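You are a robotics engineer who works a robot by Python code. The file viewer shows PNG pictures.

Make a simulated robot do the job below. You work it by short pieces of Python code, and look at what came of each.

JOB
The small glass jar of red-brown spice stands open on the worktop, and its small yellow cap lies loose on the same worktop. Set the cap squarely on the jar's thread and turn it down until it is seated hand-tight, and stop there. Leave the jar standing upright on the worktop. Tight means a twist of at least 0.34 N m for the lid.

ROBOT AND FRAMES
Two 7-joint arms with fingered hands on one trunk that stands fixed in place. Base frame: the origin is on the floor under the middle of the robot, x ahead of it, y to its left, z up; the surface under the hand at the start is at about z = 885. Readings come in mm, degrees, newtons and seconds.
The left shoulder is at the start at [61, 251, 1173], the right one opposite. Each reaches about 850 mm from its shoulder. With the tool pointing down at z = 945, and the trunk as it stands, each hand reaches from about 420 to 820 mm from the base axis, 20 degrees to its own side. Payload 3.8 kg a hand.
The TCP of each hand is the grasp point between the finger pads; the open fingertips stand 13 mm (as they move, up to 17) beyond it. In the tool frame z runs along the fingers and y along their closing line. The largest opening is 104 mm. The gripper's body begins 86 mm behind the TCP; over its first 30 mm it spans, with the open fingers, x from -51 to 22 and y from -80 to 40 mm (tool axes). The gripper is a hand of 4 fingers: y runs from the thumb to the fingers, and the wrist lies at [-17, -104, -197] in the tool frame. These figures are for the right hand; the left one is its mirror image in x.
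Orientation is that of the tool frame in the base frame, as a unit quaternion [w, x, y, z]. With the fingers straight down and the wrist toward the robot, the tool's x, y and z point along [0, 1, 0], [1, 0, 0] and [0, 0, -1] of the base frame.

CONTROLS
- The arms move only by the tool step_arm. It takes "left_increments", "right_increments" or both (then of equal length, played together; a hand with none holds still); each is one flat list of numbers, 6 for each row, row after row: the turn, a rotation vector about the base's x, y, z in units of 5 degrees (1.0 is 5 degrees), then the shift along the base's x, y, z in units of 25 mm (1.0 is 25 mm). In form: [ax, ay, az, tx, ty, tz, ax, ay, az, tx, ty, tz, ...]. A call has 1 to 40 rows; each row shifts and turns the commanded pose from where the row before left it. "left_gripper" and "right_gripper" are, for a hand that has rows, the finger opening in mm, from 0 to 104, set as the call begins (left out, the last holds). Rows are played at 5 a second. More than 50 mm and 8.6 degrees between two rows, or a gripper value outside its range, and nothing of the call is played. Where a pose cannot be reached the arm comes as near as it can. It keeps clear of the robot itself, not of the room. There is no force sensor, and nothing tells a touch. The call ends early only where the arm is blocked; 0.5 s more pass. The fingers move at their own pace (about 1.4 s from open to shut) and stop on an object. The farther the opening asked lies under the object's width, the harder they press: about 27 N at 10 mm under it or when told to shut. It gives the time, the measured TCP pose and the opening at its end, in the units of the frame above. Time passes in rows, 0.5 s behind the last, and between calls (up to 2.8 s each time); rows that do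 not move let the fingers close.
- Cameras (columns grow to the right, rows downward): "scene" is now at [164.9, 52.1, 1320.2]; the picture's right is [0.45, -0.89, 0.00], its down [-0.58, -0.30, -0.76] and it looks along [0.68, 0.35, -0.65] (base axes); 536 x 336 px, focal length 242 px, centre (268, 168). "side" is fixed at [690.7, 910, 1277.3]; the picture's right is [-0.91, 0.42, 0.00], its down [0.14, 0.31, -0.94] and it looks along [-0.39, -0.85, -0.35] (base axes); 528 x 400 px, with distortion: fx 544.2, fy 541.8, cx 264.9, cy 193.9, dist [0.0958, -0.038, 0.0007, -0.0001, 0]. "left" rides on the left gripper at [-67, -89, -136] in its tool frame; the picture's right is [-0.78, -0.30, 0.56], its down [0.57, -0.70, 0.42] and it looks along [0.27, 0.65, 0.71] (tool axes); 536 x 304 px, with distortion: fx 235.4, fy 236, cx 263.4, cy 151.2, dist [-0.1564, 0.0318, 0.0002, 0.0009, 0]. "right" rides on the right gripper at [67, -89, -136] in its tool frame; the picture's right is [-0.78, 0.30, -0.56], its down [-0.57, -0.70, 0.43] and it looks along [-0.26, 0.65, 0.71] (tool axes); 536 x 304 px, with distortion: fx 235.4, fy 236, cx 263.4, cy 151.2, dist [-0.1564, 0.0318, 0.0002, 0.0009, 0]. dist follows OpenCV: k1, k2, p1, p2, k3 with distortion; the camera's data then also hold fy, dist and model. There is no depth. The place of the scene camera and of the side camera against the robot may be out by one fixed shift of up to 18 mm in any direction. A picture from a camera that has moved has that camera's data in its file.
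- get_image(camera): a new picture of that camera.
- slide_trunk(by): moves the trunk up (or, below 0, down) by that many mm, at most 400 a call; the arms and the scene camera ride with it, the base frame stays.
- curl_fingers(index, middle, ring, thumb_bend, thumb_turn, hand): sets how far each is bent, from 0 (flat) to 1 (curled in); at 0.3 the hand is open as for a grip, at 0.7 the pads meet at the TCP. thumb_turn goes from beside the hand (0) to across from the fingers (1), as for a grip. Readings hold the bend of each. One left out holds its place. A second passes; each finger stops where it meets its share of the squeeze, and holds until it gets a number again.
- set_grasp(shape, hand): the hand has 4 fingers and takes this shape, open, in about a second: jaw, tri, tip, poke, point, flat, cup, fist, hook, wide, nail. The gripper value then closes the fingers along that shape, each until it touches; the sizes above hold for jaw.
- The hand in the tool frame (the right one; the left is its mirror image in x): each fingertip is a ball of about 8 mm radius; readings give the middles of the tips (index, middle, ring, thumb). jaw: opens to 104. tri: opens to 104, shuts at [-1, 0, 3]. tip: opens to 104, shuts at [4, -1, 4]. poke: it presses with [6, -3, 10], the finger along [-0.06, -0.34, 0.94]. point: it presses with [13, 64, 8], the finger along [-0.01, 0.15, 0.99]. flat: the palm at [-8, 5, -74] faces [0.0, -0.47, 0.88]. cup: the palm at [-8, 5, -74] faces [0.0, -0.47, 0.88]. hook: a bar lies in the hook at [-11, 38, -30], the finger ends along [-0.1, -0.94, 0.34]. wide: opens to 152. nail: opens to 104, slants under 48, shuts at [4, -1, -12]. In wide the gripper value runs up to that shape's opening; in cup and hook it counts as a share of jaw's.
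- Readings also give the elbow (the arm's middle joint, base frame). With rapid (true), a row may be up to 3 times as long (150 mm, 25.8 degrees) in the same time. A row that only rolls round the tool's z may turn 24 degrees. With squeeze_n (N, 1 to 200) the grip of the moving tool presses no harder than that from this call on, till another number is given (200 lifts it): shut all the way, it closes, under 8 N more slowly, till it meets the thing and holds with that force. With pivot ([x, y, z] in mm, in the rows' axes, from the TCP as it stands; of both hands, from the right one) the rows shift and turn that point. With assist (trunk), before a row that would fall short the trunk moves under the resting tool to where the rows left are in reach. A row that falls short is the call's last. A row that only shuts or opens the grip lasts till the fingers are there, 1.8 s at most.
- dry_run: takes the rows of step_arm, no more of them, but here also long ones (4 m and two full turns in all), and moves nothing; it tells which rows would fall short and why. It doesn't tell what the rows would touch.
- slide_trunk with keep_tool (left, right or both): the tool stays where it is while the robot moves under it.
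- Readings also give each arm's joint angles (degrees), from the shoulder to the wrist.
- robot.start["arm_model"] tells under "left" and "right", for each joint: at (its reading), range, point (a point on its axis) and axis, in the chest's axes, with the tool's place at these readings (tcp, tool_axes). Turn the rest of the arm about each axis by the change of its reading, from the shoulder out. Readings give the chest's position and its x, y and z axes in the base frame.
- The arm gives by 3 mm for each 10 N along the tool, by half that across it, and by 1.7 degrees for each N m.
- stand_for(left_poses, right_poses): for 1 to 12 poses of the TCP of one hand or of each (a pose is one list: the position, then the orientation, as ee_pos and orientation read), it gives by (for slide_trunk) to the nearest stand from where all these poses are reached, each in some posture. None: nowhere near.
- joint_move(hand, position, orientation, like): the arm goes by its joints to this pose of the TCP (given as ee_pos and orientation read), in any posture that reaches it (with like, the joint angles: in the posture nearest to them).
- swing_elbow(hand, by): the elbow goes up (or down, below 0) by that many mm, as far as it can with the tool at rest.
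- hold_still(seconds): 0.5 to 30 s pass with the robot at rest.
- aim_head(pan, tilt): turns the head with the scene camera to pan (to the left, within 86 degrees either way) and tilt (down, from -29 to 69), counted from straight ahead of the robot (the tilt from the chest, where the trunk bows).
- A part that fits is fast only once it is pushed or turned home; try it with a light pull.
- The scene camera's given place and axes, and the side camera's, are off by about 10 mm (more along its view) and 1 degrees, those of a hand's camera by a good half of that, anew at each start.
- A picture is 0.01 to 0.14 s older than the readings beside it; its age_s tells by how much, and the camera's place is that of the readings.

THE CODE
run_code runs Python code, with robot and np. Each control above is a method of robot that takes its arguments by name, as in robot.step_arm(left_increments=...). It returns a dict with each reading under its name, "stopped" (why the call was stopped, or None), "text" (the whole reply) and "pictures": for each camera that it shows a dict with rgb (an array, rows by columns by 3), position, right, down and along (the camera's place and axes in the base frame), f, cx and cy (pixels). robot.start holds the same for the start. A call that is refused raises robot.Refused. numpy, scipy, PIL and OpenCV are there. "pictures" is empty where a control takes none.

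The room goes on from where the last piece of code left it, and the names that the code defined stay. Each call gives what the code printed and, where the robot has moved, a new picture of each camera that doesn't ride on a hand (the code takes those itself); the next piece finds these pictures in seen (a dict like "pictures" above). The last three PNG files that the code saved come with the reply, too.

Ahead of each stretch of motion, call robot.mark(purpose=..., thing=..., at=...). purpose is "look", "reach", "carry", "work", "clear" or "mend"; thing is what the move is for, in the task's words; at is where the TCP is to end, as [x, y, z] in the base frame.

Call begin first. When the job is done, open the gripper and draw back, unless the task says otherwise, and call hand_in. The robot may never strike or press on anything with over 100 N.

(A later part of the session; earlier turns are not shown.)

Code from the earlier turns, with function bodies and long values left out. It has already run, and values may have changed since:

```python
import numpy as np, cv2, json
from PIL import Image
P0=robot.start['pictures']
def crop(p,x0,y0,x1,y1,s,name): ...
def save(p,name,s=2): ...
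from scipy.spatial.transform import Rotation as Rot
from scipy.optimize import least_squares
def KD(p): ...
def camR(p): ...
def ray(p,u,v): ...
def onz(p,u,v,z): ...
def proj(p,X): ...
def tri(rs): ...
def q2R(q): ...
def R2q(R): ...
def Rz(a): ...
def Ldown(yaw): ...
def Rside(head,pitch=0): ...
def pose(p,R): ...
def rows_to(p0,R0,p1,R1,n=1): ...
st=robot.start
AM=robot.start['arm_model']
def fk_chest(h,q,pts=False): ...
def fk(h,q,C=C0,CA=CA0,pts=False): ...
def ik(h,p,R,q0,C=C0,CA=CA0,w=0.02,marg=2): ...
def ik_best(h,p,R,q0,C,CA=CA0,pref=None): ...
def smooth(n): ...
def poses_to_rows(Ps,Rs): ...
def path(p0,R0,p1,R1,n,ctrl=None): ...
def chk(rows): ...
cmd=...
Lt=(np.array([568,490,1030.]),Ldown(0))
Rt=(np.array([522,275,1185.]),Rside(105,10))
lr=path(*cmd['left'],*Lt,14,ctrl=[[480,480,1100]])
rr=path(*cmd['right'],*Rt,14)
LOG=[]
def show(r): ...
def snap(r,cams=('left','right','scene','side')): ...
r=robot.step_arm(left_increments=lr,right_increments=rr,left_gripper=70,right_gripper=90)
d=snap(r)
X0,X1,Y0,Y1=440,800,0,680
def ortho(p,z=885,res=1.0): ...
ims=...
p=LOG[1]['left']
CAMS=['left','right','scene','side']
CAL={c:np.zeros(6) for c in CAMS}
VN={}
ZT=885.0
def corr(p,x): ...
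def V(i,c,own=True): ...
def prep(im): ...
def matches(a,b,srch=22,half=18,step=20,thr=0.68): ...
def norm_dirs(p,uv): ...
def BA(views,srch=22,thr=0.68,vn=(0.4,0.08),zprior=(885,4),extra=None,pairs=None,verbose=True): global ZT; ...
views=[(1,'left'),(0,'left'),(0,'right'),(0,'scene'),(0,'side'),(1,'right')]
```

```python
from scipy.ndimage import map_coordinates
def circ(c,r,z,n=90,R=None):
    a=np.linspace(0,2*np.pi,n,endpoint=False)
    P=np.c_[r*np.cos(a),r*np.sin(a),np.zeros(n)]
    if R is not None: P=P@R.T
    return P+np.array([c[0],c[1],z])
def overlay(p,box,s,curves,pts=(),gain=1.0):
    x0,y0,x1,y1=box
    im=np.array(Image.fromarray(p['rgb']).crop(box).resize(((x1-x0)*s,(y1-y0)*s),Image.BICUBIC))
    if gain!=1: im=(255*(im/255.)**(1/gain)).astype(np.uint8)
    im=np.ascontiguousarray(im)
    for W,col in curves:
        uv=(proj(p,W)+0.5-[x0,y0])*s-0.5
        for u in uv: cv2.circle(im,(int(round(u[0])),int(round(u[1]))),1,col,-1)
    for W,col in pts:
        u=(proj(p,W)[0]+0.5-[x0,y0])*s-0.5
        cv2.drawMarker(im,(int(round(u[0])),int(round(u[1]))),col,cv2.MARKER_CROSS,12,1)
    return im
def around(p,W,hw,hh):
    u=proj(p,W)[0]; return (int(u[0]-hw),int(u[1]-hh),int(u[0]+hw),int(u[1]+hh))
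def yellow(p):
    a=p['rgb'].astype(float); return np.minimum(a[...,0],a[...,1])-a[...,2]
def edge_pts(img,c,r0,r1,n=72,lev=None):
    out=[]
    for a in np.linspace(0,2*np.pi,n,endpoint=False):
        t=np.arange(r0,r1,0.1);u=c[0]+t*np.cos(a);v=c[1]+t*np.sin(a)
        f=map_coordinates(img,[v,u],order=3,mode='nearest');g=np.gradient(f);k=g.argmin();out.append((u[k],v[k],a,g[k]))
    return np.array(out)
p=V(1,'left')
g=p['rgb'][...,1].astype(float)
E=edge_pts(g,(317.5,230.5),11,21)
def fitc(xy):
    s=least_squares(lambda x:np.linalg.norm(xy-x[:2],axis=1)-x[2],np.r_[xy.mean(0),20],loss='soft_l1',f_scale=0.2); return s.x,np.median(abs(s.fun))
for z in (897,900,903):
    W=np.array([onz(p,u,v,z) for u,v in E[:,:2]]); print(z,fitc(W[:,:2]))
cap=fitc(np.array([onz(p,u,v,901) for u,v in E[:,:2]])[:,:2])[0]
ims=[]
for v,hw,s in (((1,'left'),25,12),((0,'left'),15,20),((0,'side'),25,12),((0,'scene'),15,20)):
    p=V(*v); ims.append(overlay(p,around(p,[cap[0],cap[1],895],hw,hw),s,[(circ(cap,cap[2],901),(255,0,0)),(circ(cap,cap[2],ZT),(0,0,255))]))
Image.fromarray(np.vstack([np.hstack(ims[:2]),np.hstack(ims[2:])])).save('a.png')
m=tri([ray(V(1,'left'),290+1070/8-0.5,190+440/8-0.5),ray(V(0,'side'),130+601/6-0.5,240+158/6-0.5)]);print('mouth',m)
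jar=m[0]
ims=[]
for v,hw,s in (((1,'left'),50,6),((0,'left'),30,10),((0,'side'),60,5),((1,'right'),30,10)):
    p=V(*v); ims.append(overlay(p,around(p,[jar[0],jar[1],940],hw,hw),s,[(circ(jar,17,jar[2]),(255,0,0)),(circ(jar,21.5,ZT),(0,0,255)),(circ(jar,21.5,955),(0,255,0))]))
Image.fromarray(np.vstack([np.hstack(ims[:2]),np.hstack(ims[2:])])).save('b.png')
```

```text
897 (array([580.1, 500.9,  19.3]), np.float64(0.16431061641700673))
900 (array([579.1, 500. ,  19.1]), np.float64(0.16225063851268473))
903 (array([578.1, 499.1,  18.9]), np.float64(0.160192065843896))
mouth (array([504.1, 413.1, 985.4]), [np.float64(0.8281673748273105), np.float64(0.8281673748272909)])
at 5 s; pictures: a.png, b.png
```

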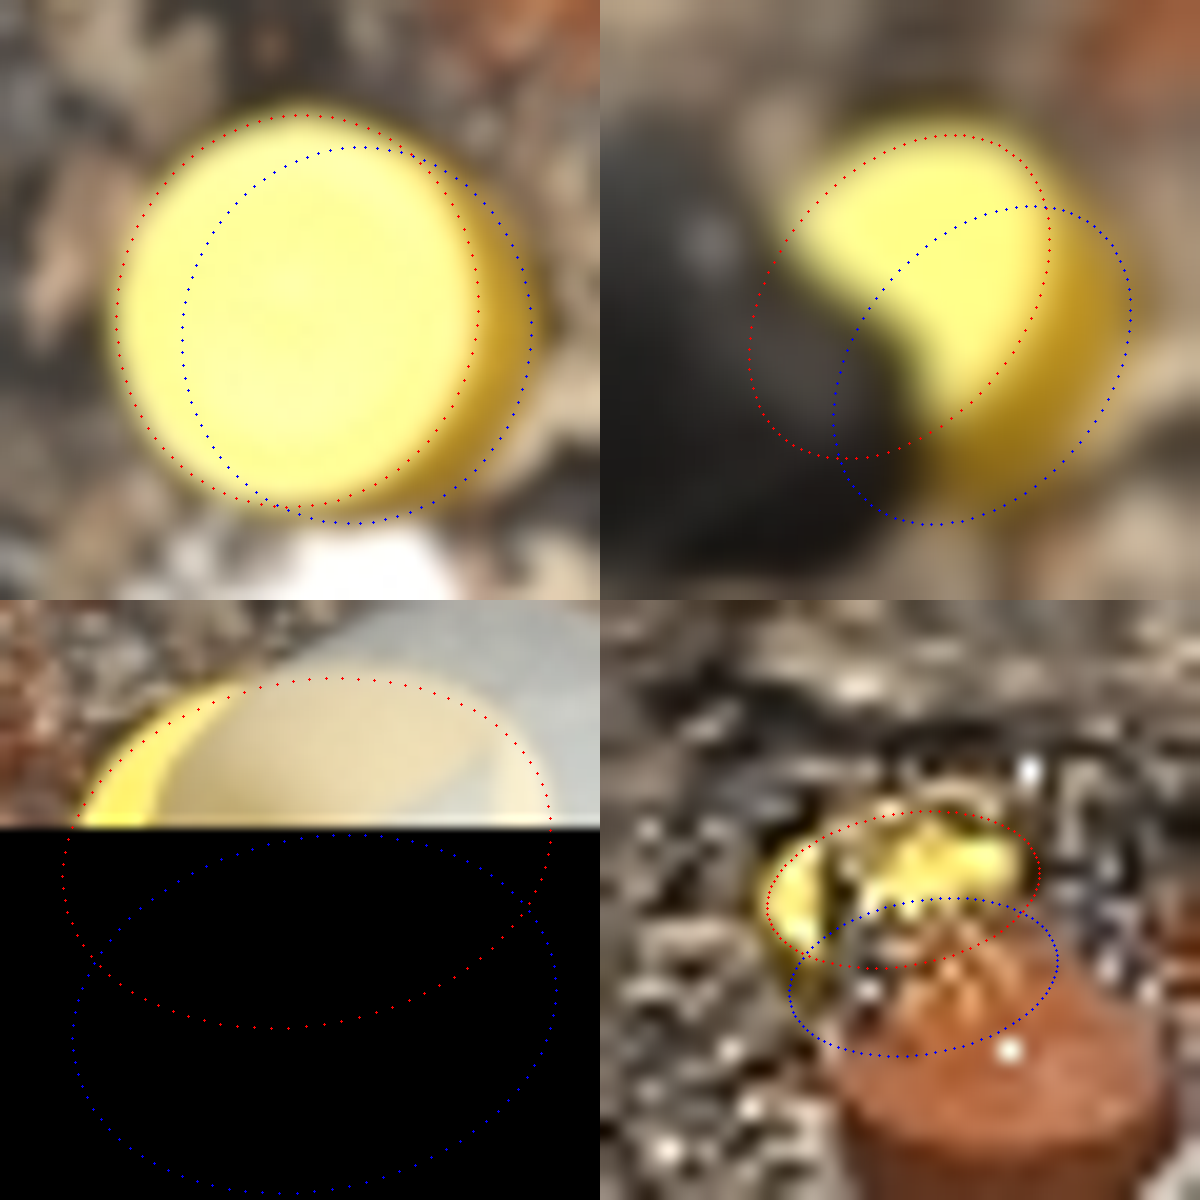

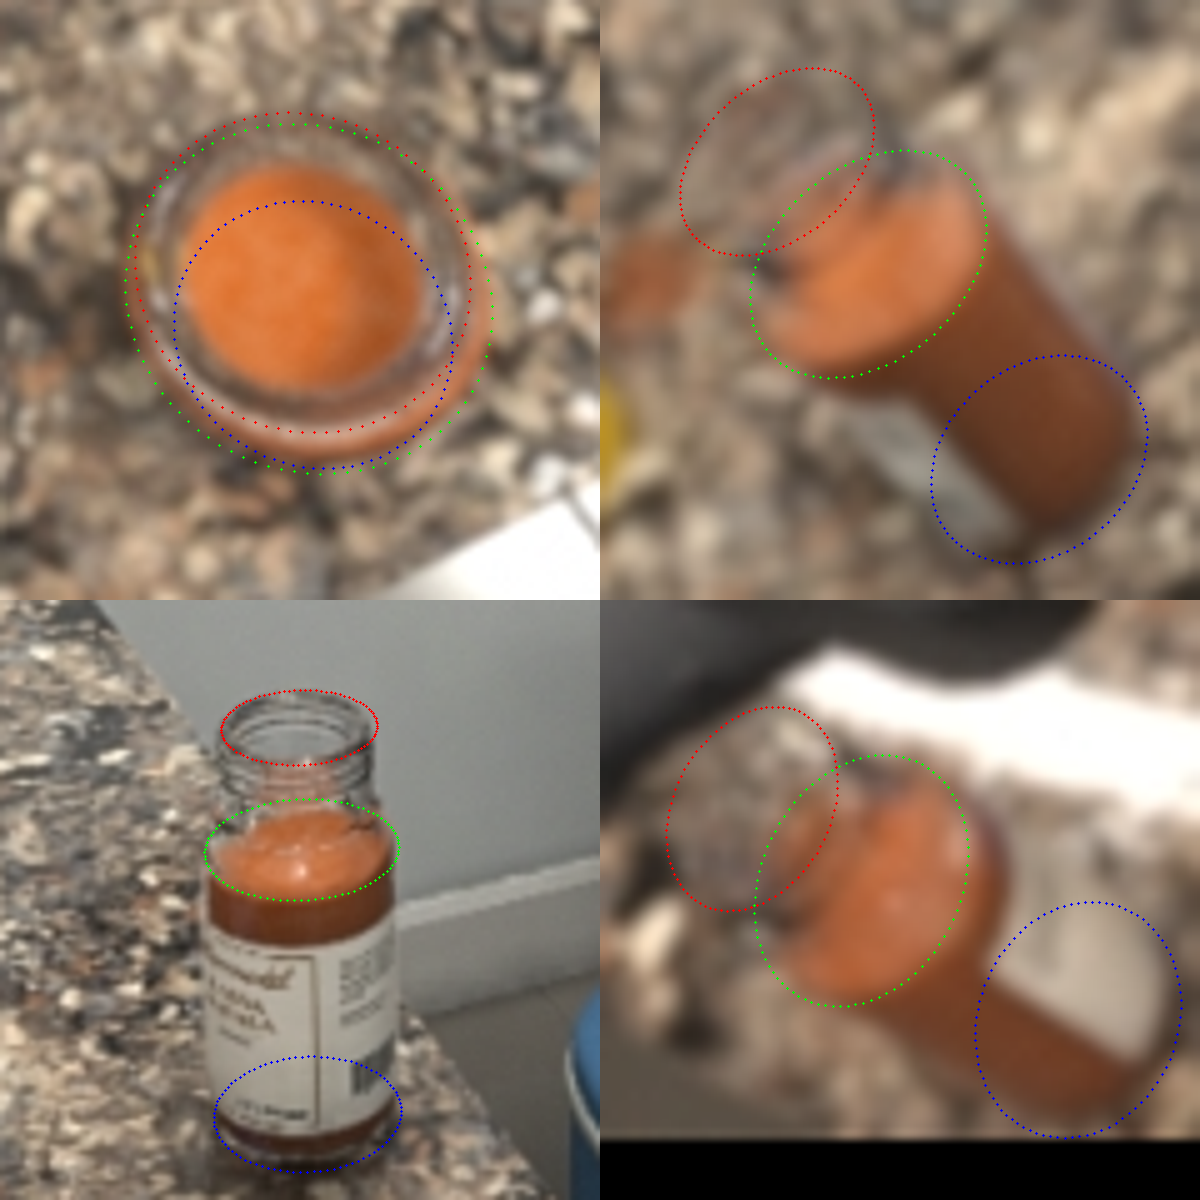

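```python
import re
jar=np.array([504.3,413.0,985.4]); cap=np.array([578.4,499.4,902.0])
for pit in (10,15):
  for hd in (100,105,110):
    out=[]
    for y in range(400,436,4):
        t=robot.dry_run(right_increments=rows_to(*cmd['right'],[504,y,938],Rside(hd,pit),12))['text']
        m=re.search(r'moved by (-?[\d.]+)',t); out.append((y,m.group(1) if m else ('ok' if 'every' in t else None)))
    print(pit,hd,out)
for ys in ((60,30,0,-30,-60,-90),(90,60,0,-60,-90),(60,0,-60,-120),(45,0,-45,-105)):
    print(ys,robot.stand_for(left_poses=[pose([504,413,992],Ldown(y)) for y in ys],right_poses=[pose([505,409,938],Rside(105,12))])['by'])
```

```text
10 100 [(400, '-100.0'), (404, '-100.0'), (408, '-100.0'), (412, '-150.0'), (416, '-200.0'), (420, None), (424, None), (428, None), (432, None)]
10 105 [(400, '-100.0'), (404, '-100.0'), (408, '-100.0'), (412, '-150.0'), (416, '-150.0'), (420, '-200.0'), (424, None), (428, None), (432, None)]
10 110 [(400, '-150.0'), (404, '-150.0'), (408, '-150.0'), (412, '-150.0'), (416, '-150.0'), (420, '-200.0'), (424, '-250.0'), (428, None), (432, None)]
15 100 [(400, '-100.0'), (404, '-100.0'), (408, '-100.0'), (412, '-150.0'), (416, None), (420, None), (424, None), (428, None), (432, None)]
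15 105 [(400, '-100.0'), (404, '-100.0'), (408, '-100.0'), (412, '-150.0'), (416, '-200.0'), (420, '-250.0'), (424, None), (428, None), (432, None)]
15 110 [(400, '-100.0'), (404, '-150.0'), (408, '-150.0'), (412, '-150.0'), (416, '-200.0'), (420, '-200.0'), (424, '-300.0'), (428, None), (432, None)]
(60, 30, 0, -30, -60, -90) -300.0
(90, 60, 0, -60, -90) -300.0
(60, 0, -60, -120) -200.0
(45, 0, -45, -105) -300.0
at 5 s; pictures: scene, side
```

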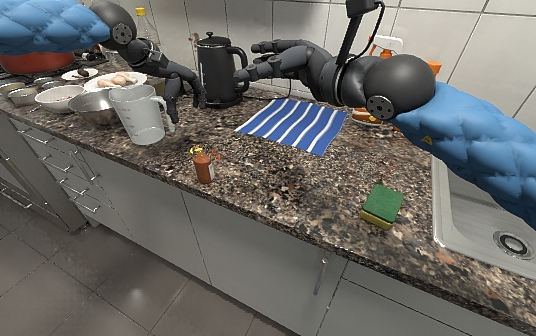

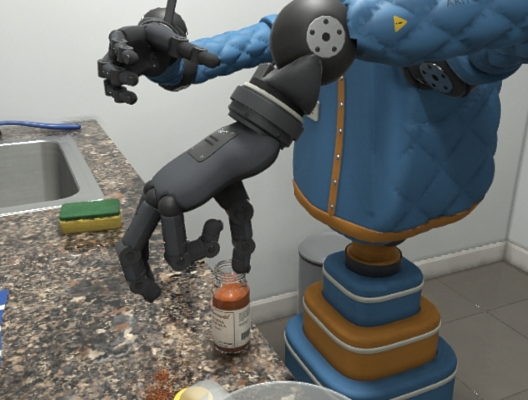

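```python
robot.mark(purpose='reach',thing='spice jar',at=[505,410,938])
r=robot.slide_trunk(by=-200,keep_tool='both')
show(r); print(r['text'][:300]); d=snap(r)
```

```text
t 8.6
stopped None
left_ee_pos [566.7, 489.7, 1032.9]
left_orientation [0.0, 0.708, 0.707, 0.0]
left_opening 71.0
left_bend [0.43, 0.43, 0.95, 0.42, 0.99]
left_fingertips [[-10.8, 43.1, 3.8], [10.7, 43.3, 4.3], [29.8, -6.8, -54.1], [0.3, -42.4, 2.8]]
left_joint angles [1.4, 111.5, 44.1, 88.2, 103.0, -78.9, 13.2]
left_elbow [196.6, 543.8, 1096.5]
right_ee_pos [518.1, 274.9, 1187.1]
right_orientation [-0.512, 0.467, 0.606, 0.391]
right_opening 90.6
right_bend [0.36, 0.35, 0.35, 0.34, 0.98]
right_fingertips [[11.4, 52.3, 3.7], [-11.4, 52.3, 3.7], [-33.4, 53.3, -0.1], [0.1, -54.1, 3.6]]
right_joint angles [115.3, -7.7, -53.0, 81.9, -120.5, 50.4, -69.4]
right_elbow [444.1, -183.3, 1028.3]
chest position [120.1, 1.9, 976.0]
chest axes [[0.95, -0.0006, -0.3122], [0.0, 1.0, -0.0019], [0.3122, 0.0018, 0.95]]
t: 8.6
left_ee_pos: [566.7, 489.7, 1032.9]
left_orientation: [0.0, 0.708, 0.707, 0.0]
left_opening: 71.0
left_shape: tri
left_bend: [0.43, 0.43, 0.95, 0.42, 0.99]
left_fingertips: [[-10.8, 43.1, 3.8], [10.7, 43.3, 4.3], [29.8, -6.8, -54.1], [0.3, -42.4, 2.8]]
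left_joint angles: [1.4, 111.5, 44.1, 88
at 9 s; pictures: scene, side
```

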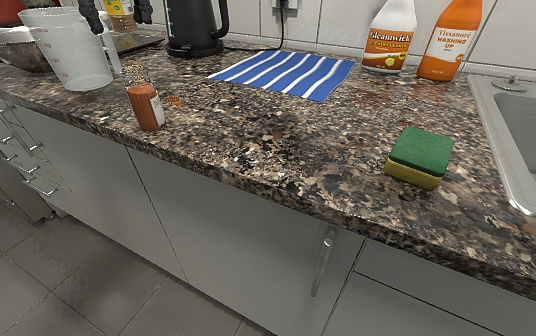

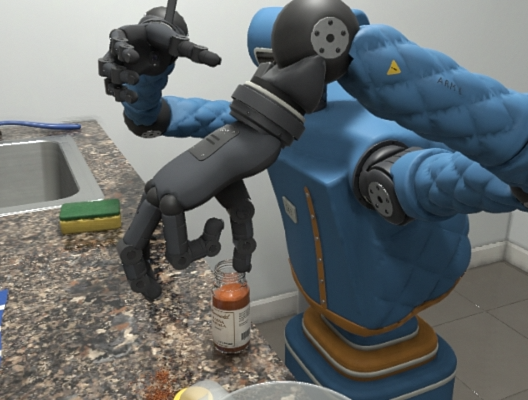

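```python
def chest(r):
    CA=np.array(r['chest axes']).T; u,s,vt=np.linalg.svd(CA); return np.array(r['chest position']),u@vt
def offs(h,r):
    C,CA=chest(r); return np.array(r[h+'_ee_pos'])-fk(h,np.array(r[h+'_joint angles']),C,CA)[0]
print(offs('left',r),offs('right',r))
def rows_poses(p,R,rows):
    out=[];p=np.array(p,float)
    for a in np.array(rows).reshape(-1,6):
        R=Rot.from_rotvec(a[:3]*5,degrees=True).as_matrix()@R;p=p+a[3:]*25;out.append((p,R))
    return out
def sim(h,r,p,R,rows,mid=0.0,marg=1):
    C,CA=chest(r);C=C+offs(h,r);q=np.array(r[h+'_joint angles']);rg=np.array(AM[h]['range']);out=[]
    for pp,RR in rows_poses(p,R,rows):
        q,e,er=ik(h,pp,RR,q+(rg.mean(1)-q)*mid,C,CA,marg=marg)
        out.append((pp,q,e,fk(h,q,C,CA,True)[2]))
    return out
def edge_clear(P):
    s=np.linspace(0,1,30)[:,None];pts=np.r_[P[3]+s*(P[5]-P[3]),P[1]+s*(P[3]-P[1])]
    return np.hypot(np.maximum(462-pts[:,0],0),np.maximum(pts[:,2]-885,0)).min()
def meas(h,r): return np.array(r[h+'_ee_pos']),q2R(r[h+'_orientation'])
RG=Rside(104,12); pg=np.array([jar[0],jar[1],939.])-2.5*np.array([RG[0,2],RG[1,2],0]); print(pg)
pre=pg-65*RG[:,2]+[0,0,45]; print(pre)
rr=path(*cmd['right'],pre,RG,9,ctrl=[[521,335,1100]])
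rr2=path(pre,RG,pg,RG,7,ctrl=[pg-55*RG[:,2]])
for mid in (0,0.1):
    for pp,q,e,P in sim('right',r,*cmd['right'],rr+rr2,mid): print(pp,q,round(e,1),P[3],round(edge_clear(P)))
    print()
print(robot.dry_run(right_increments=rr+rr2)['text'])
```

```text
[ 2.3  2.5 -4.5] [ 3.4  2.6 -3. ]
[504.9 410.6 939. ]
[520.3 348.9 997.5]
[ 521.9  280.6 1176.9] [ 114.4   -8.2  -53.9   81.4 -121.3   49.5  -69.7] 0.0 [ 451.1 -178.4 1020.7] 136
[ 521.7  291.2 1160.4] [ 112.9   -9.2  -55.3   81.5 -123.7   48.5  -68.6] 0.0 [ 451.1 -172.6 1011.8] 127
[ 521.5  305.5 1135. ] [ 110.4  -10.5  -57.4   81.7 -127.3   47.1  -67.1] 0.0 [ 450.8 -164.6  997.5] 113
[ 521.2  318.  1108.9] [ 107.8  -11.7  -59.5   81.9 -130.9   45.7  -65.7] 0.0 [ 449.9 -157.8  982.3] 98
[ 520.9  328.5 1082.1] [ 105.   -12.6  -61.5   82.1 -134.5   44.4  -64.5] 0.0 [ 448.5 -152.2  966.1] 82
[ 520.7  337.2 1054.7] [ 102.   -13.4  -63.5   82.2 -138.1   43.1  -63.5] 0.0 [ 446.6 -147.9  949.1] 66
[ 520.5  344.  1026.4] [  98.8  -13.8  -65.4   82.4 -141.7   41.8  -62.6] 0.0 [ 443.9 -145.   931.2] 50
[ 520.3  347.5 1007.2] [  96.5  -14.   -66.7   82.4 -144.1   40.9  -62. ] 0.0 [ 441.8 -143.8  919. ] 40
[520.3 348.9 997.5] [  95.4  -14.   -67.3   82.5 -145.3   40.4  -61.8] 0.0 [ 440.6 -143.5  912.8] 35
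[519.9 350.4 991.4] [  94.7  -14.2  -67.7   82.4 -146.1   40.   -61.6] 0.0 [ 439.6 -142.8  908.7] 33
[518.9 354.4 980.1] [  93.3  -14.6  -68.4   81.9 -147.7   39.3  -61.4] 0.0 [ 437.1 -140.1  901.5] 30
[516.7 363.4 965.6] [  91.6  -15.9  -69.3   80.4 -149.9   38.1  -61. ] 0.0 [ 432.4 -133.1  893. ] 31
[513.6 375.7 953.9] [  90.3  -17.9  -70.1   78.  -151.9   36.9  -60.7] 0.0 [ 426.5 -122.5  887.4] 34
[509.7 391.5 945. ] [  89.5  -20.7  -70.8   74.6 -153.6   35.6  -60.4] 0.0 [ 419.1 -108.3  885. ] 39
[506.6 403.9 940.7] [  92.4  -22.   -74.4   71.7 -154.7   33.2  -54.9] 0.0 [ 419.1 -100.9  898.4] 44
[504.9 410.6 939. ] [  98.9  -22.   -81.3   70.  -156.1   29.9  -43.2] 0.0 [ 424.3 -100.2  926.9] 56

[ 521.9  280.6 1176.9] [ 116.4   -6.8  -56.7   81.4 -119.6   47.2  -67.9] 0.0 [ 450.7 -185.4 1031. ] 145
[ 521.7  291.2 1160.4] [ 116.7   -6.8  -60.3   81.5 -120.9   44.4  -65.1] 0.0 [ 450.5 -184.3 1030.7] 145
[ 521.5  305.5 1135. ] [ 115.7   -7.6  -63.9   81.7 -124.1   41.9  -61.8] 0.0 [ 450.8 -178.9 1023.3] 138
[ 521.2  318.  1108.9] [ 114.    -8.6  -66.8   81.9 -128.    40.   -58.9] 0.0 [ 451.1 -172.9 1012.8] 128
[ 520.9  328.5 1082.1] [ 111.7   -9.6  -69.1   82.1 -132.1   38.7  -56.4] 0.0 [ 451.2 -167.   999.1] 115
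[ 520.7  337.2 1054.7] [ 108.9  -10.5  -71.    82.2 -136.5   37.7  -54.5] 0.0 [ 451.  -161.7  982.6] 98
[ 520.5  344.  1026.4] [ 105.5  -11.3  -72.5   82.4 -140.8   37.   -53.3] 0.0 [ 450.  -157.2  963.5] 79
[ 520.3  347.5 1007.2] [ 103.   -11.7  -73.4   82.4 -143.7   36.6  -52.8] 0.0 [ 448.8 -154.9  949.6] 66
[520.3 348.9 997.5] [ 101.6  -11.9  -73.7   82.5 -145.1   36.5  -52.7] 0.0 [ 447.9 -153.8  942. ] 59
[519.9 350.4 991.4] [ 100.6  -12.1  -73.8   82.4 -146.    36.3  -52.8] 0.0 [ 447.  -152.5  936.5] 54
[518.9 354.4 980.1] [  98.8  -12.8  -74.1   81.9 -147.8   36.   -52.9] 0.0 [ 444.8 -149.   927.3] 46
[516.7 363.4 965.6] [  96.7  -14.3  -74.5   80.4 -150.2   35.3  -52.9] 0.0 [ 440.3 -140.8  916.2] 38
[513.6 375.7 953.9] [  95.   -16.5  -74.9   78.  -152.2   34.5  -53.1] 0.0 [ 434.3 -129.1  908.1] 36
[509.7 391.5 945. ] [  93.8  -19.4  -75.2   74.6 -153.9   33.6  -53.2] 0.0 [ 426.7 -114.   903.4] 40
[506.6 403.9 940.7] [  93.3  -21.8  -75.3   71.7 -154.8   32.8  -53.4] 0.0 [ 420.5 -101.9  902.2] 45
[504.9 410.6 939. ] [  98.9  -22.   -81.3   70.  -156.1   29.9  -43.2] 0.0 [ 424.3 -100.2  926.9] 56

every row is in reach
right fingertips at the last pose, as now bent (base frame): [[552.0, 429.0, 950.0], [554.0, 424.0, 928.0], [556.0, 416.0, 906.0], [450.0, 400.0, 939.0]]
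at 9 s; pictures: scene, side
```

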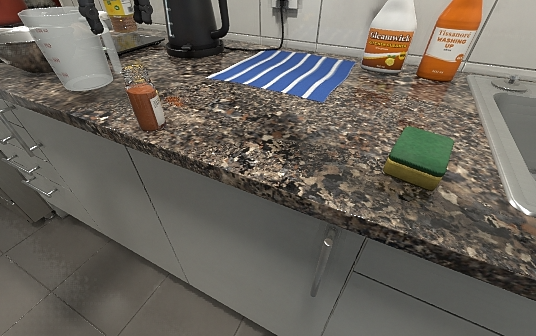

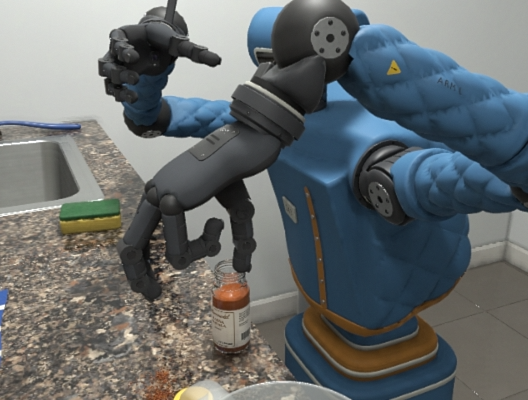

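```python
robot.mark(purpose='reach',thing='spice jar and yellow cap',at=[float(a) for a in pg])
r=robot.swing_elbow(hand='right',by=90)
print(r['right_elbow'],r['right_joint angles'],r['right_ee_pos'],r['stopped'])
S_=sim('right',r,*cmd['right'],rr+rr2,0)
for pp,q,e,P in S_[::2]: print(pp,q,round(e,1),P[3],round(edge_clear(P)))
Lt=(np.array([578.4,499.4,945.]),Ldown(0))
cmd['left']=(meas('left',r)[0],Ldown(0)); cmd['right']=(meas('right',r)[0],cmd['right'][1])
lr=path(*cmd['left'],*Lt,9); rr=path(*cmd['right'],pre,RG,9,ctrl=[[521,335,1100]])
t=robot.dry_run(left_increments=lr,right_increments=rr)['text'];print(t,chk(rr))
if 'every row' in t and min(edge_clear(s[3]) for s in S_[:9])>80:
    r=robot.step_arm(left_increments=lr,right_increments=rr,left_gripper=58)
    cmd['left']=Lt;cmd['right']=(pre,RG)
    show(r); d=snap(r); save(d['left'],'a.png',3); save(d['right'],'b.png',3)
```

```text
[425.7, -226.9, 1110.9] [133.3, 0.7, -76.4, 81.6, -107.0, 31.0, -56.5] [520.9, 274.8, 1186.1] None
[ 521.9  280.6 1176.9] [ 132.6   -0.1  -77.    81.4 -108.4   30.5  -55.8] 0.0 [ 431.7 -218.7 1105.4] 212
[ 521.5  305.5 1135. ] [ 128.4   -3.5  -78.6   81.8 -118.8   30.2  -49.3] 0.0 [ 439.2 -199.4 1082.3] 192
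[ 520.9  328.5 1082.1] [ 121.9   -6.9  -79.8   82.3 -130.6   30.9  -43.8] 0.0 [ 447.3 -180.1 1045.9] 159
[ 520.5  344.  1026.4] [ 114.3   -9.4  -81.2   82.6 -141.3   31.6  -40.5] 0.0 [ 452.1 -166.6 1003.9] 119
[520.3 348.9 997.5] [ 110.3  -10.1  -82.1   82.8 -146.4   31.8  -39.4] 0.0 [ 452.9 -162.3  981.5] 97
[518.9 354.4 980.1] [ 107.7  -11.1  -82.6   82.3 -149.5   31.6  -38.8] 0.0 [ 451.8 -157.2  967.3] 83
[513.6 375.7 953.9] [ 103.9  -14.9  -83.4   78.4 -154.2   30.9  -38. ] 0.0 [ 444.4 -136.5  946.8] 64
[506.6 403.9 940.7] [ 102.2  -20.3  -84.    72.1 -156.5   29.6  -37.9] 0.0 [ 432.  -108.5  938.7] 61
every row is in reach
left fingertips at the last pose, as now bent (base frame): [[621.0, 489.0, 940.0], [621.0, 511.0, 940.0], [571.0, 529.0, 998.0], [535.0, 500.0, 941.0]]
right fingertips at the last pose, as now bent (base frame): [[569.0, 367.0, 1008.0], [570.0, 363.0, 985.0], [572.0, 354.0, 964.0], [466.0, 338.0, 996.0]] (np.float64(0.31943503885232655), np.float64(29.358994946522177))
t 12.2
stopped None
left_ee_pos [578.0, 500.5, 942.7]
left_orientation [-0.001, 0.708, 0.706, 0.0]
left_opening 58.2
left_bend [0.48, 0.48, 0.95, 0.47, 1.0]
left_fingertips [[-9.9, 36.1, 3.2], [11.5, 36.4, 3.5], [29.8, -6.8, -54.1], [0.3, -36.8, 2.8]]
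left_joint angles [-1.4, 103.3, 39.4, 96.2, 95.5, -71.4, 15.1]
left_elbow [188.6, 559.9, 1045.8]
right_ee_pos [519.7, 350.2, 997.3]
right_orientation [-0.497, 0.478, 0.613, 0.386]
right_opening 90.6
right_bend [0.36, 0.35, 0.35, 0.34, 0.98]
right_fingertips [[12.3, 52.9, 3.8], [-11.4, 52.3, 3.7], [-33.4, 53.3, -0.1], [0.1, -54.1, 3.6]]
right_joint angles [113.9, -10.0, -85.8, 82.5, -147.8, 29.5, -33.1]
right_elbow [445.8, -165.4, 1003.1]
chest position [121.2, 2.1, 973.0]
chest axes [[0.949, -0.0007, -0.3154], [0.0, 1.0, -0.0021], [0.3154, 0.002, 0.949]]
at 12 s; pictures: scene, side, a.png, b.png
```

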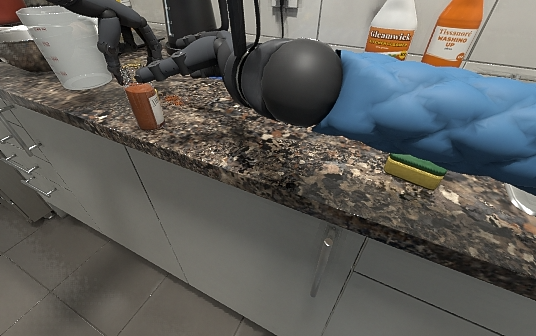

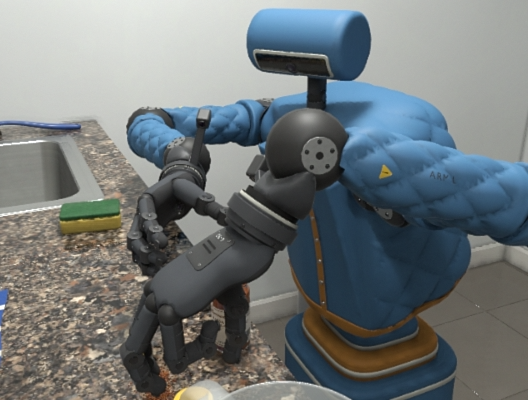

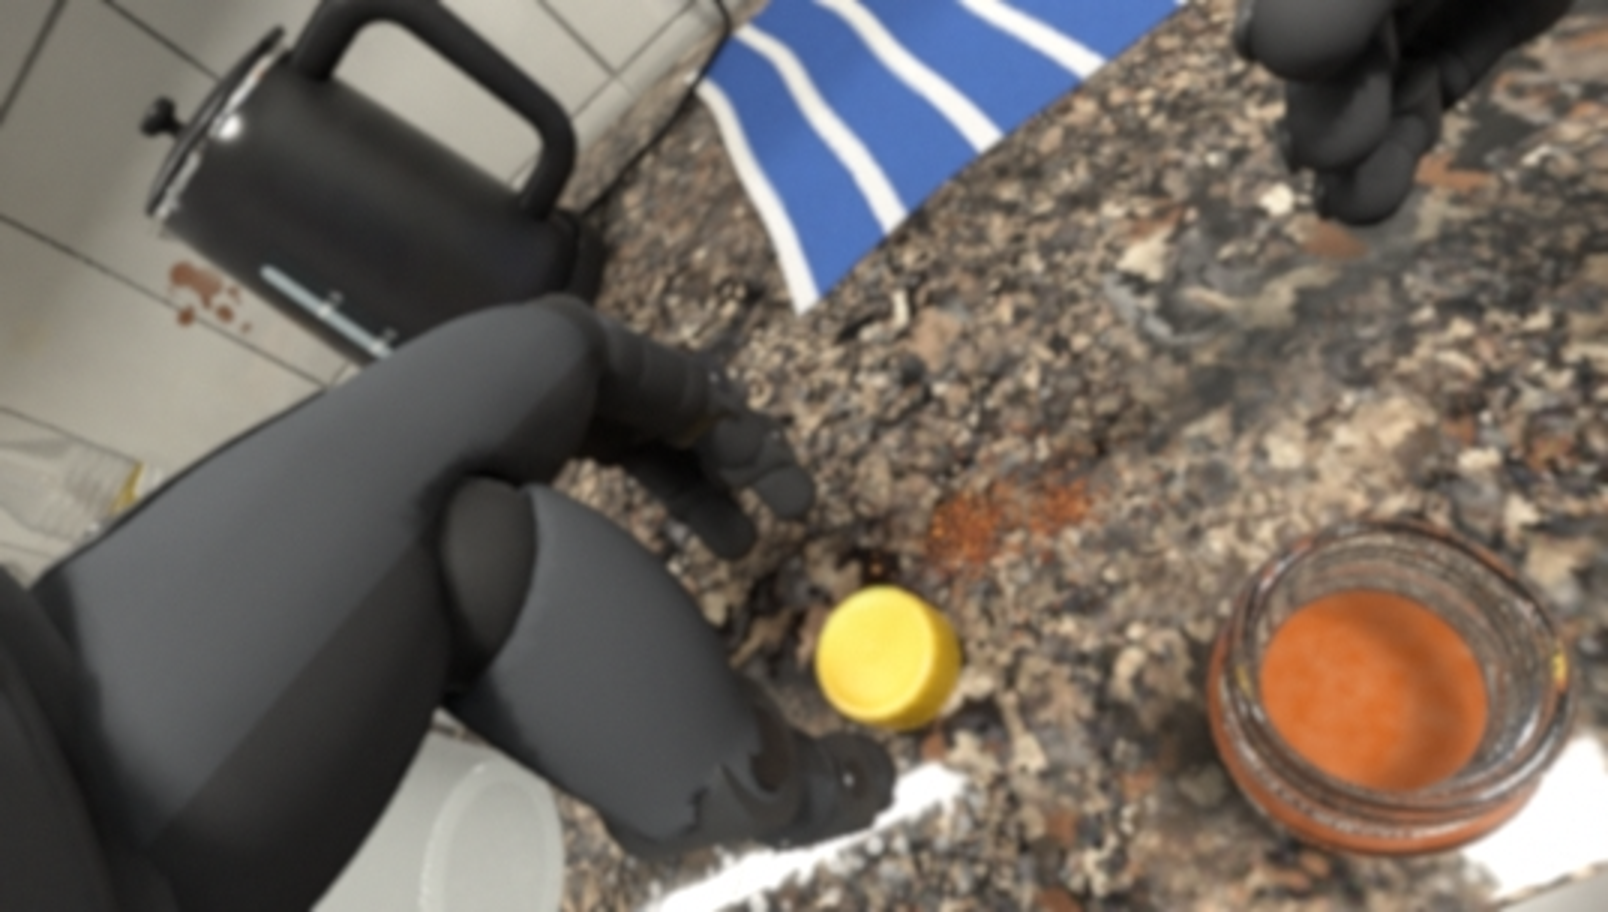

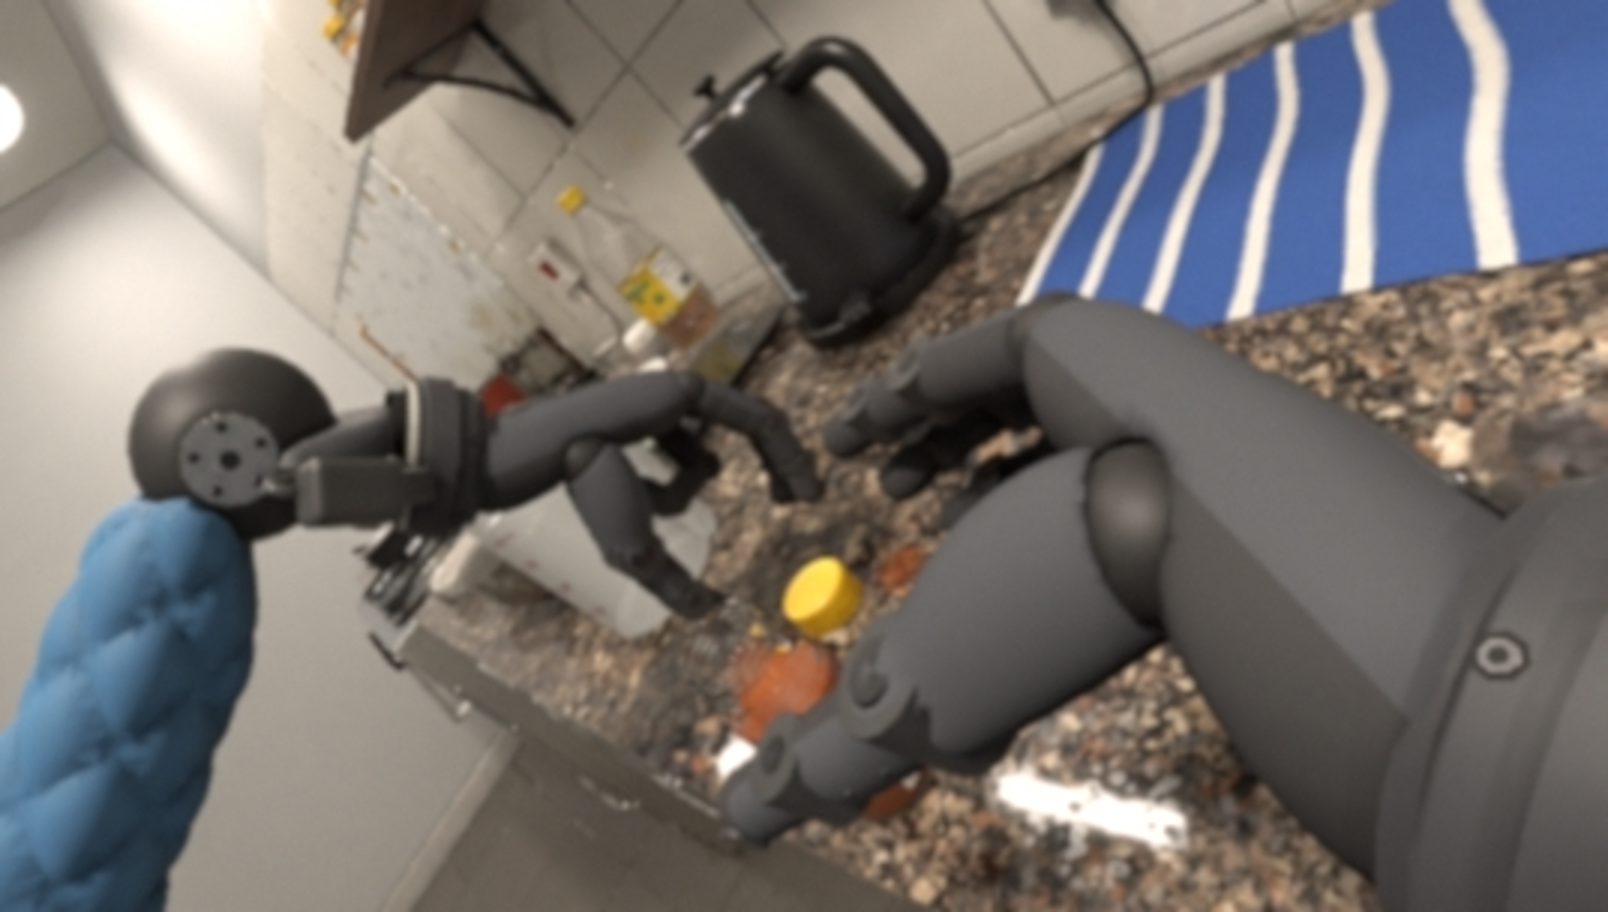

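```python
views=[(1,'left'),(3,'left'),(0,'left'),(0,'right'),(0,'scene'),(0,'side'),(1,'right'),(3,'right'),(2,'scene'),(2,'left')]
BA(views,srch=8,thr=0.65,verbose=False); BA(views,srch=5,thr=0.65,pairs=lambda a,b:a in views[:2] or b==(0,'side') or a==(0,'right'))
def tips(h,r):
    p,R=meas(h,r); return p+np.array(r[h+'_fingertips'])@R.T
def ball(p,c,rad=8,n=30):
    d=c-p['position'];d/=np.linalg.norm(d);e1=np.cross(d,[0,0,1]);e1/=np.linalg.norm(e1);e2=np.cross(d,e1)
    a=np.linspace(0,2*np.pi,n,endpoint=False)[:,None];return c+rad*(np.cos(a)*e1+np.sin(a)*e2)
r=LOG[3]['r']
def cv_(p,r): return [(ball(p,t),(0,255,255)) for t in np.r_[tips('left',r),tips('right',r)]]+[(circ(cap,19,cap[2]),(255,0,0)),(circ(cap,19,ZT),(0,0,255)),(circ(jar,17,jar[2]),(255,0,0)),(circ(jar,21.5,955),(0,255,0))]
p=V(3,'left'); Image.fromarray(overlay(p,(220,0,536,304),4,cv_(p,r),gain=1.5)).save('a.png')
p=V(3,'right'); Image.fromarray(overlay(p,(200,120,340,290),7,cv_(p,r),gain=1.5)).save('b.png')
p=V(3,'side'); Image.fromarray(overlay(p,(110,200,280,400),6,cv_(p,r),gain=1.5)).save('c.png')
```

```text
left [ 1.39 -4.48  4.79 -0.08 -0.55  0.21] +- [1.31 1.71 1.47 0.08 0.08 0.08]
right [-5.54  0.1  -7.92 -0.13 -1.09 -0.42] +- [0.95 1.97 1.28 0.08 0.1  0.08]
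scene [-12.32   1.47  11.61   0.15   0.54   0.1 ] +- [1.26 1.83 1.61 0.07 0.09 0.08]
side [-3.23  4.8   3.91 -0.7   0.41  0.1 ] +- [2.21 0.98 1.91 0.04 0.08 0.04]
ZT 884.92 +- 0.97
(1, 'left') [-0.19 -0.13 -0.61 -0.01  0.01 -0.04]
(3, 'left') [-0.31  0.27 -0.4   0.01 -0.05  0.06]
(0, 'left') [ 0.2   0.09 -0.08 -0.01  0.06  0.06]
(0, 'right') [-0.08  0.13 -0.12 -0.   -0.09 -0.01]
(0, 'scene') [-0.06  0.05  0.1  -0.    0.01 -0.01]
(0, 'side') [-0.  0.  0. -0.  0.  0.]
(1, 'right') [ 0.03 -0.03 -0.08  0.01  0.02  0.02]
(3, 'right') [-0.02 -0.09  0.09 -0.01  0.03 -0.02]
(2, 'scene') [ 0.04 -0.05 -0.08  0.   -0.    0.01]
(2, 'left') [ 0.32 -0.3   1.15  0.01 -0.04 -0.08]
[((1, 'left'), (3, 'left'), 89, np.float64(0.12)), ((1, 'left'), (0, 'left'), 110, np.float64(0.16)), ((1, 'left'), (0, 'right'), 96, np.float64(0.1)), ((1, 'left'), (0, 'scene'), 127, np.float64(0.17)), ((1, 'left'), (0, 'side'), 94, np.float64(0.09)), ((1, 'left'), (1, 'right'), 23, np.float64(0.26)), ((1, 'left'), (3, 'right'), 21, np.float64(0.23)), ((1, 'left'), (2, 'scene'), 122, np.float64(0.16)), ((1, 'left'), (2, 'left'), 175, np.float64(0.15)), ((3, 'left'), (0, 'left'), 60, np.float64(0.25)), ((3, 'left'), (0, 'right'), 56, np.float64(0.19)), ((3, 'left'), (0, 'scene'), 63, np.float64(0.2)), ((3, 'left'), (0, 'side'), 50, np.float64(0.12)), ((3, 'left'), (1, 'right'), 15, np.float64(0.37)), ((3, 'left'), (3, 'right'), 10, np.float64(0.32)), ((3, 'left'), (2, 'scene'), 65, np.float64(0.2)), ((3, 'left'), (2, 'left'), 89, np.float64(0.19)), ((0, 'left'), (0, 'side'), 171, np.float64(0.21)), ((0, 'right'), (0, 'scene'), 217, np.float64(0.19)), ((0, 'right'), (0, 'side'), 191, np.float64(0.16)), ((0, 'right'), (1, 'right'), 22, np.float64(0.28)), ((0, 'right'), (3, 'right'), 10, np.float64(0.18)), ((0,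 'right'), (2, 'scene'), 215, np.float64(0.19)), ((0, 'right'), (2, 'left'), 98, np.float64(0.17)), ((0, 'scene'), (0, 'side'), 212, np.float64(0.14))]
at 12 s; pictures: a.png, b.png, c.png
```

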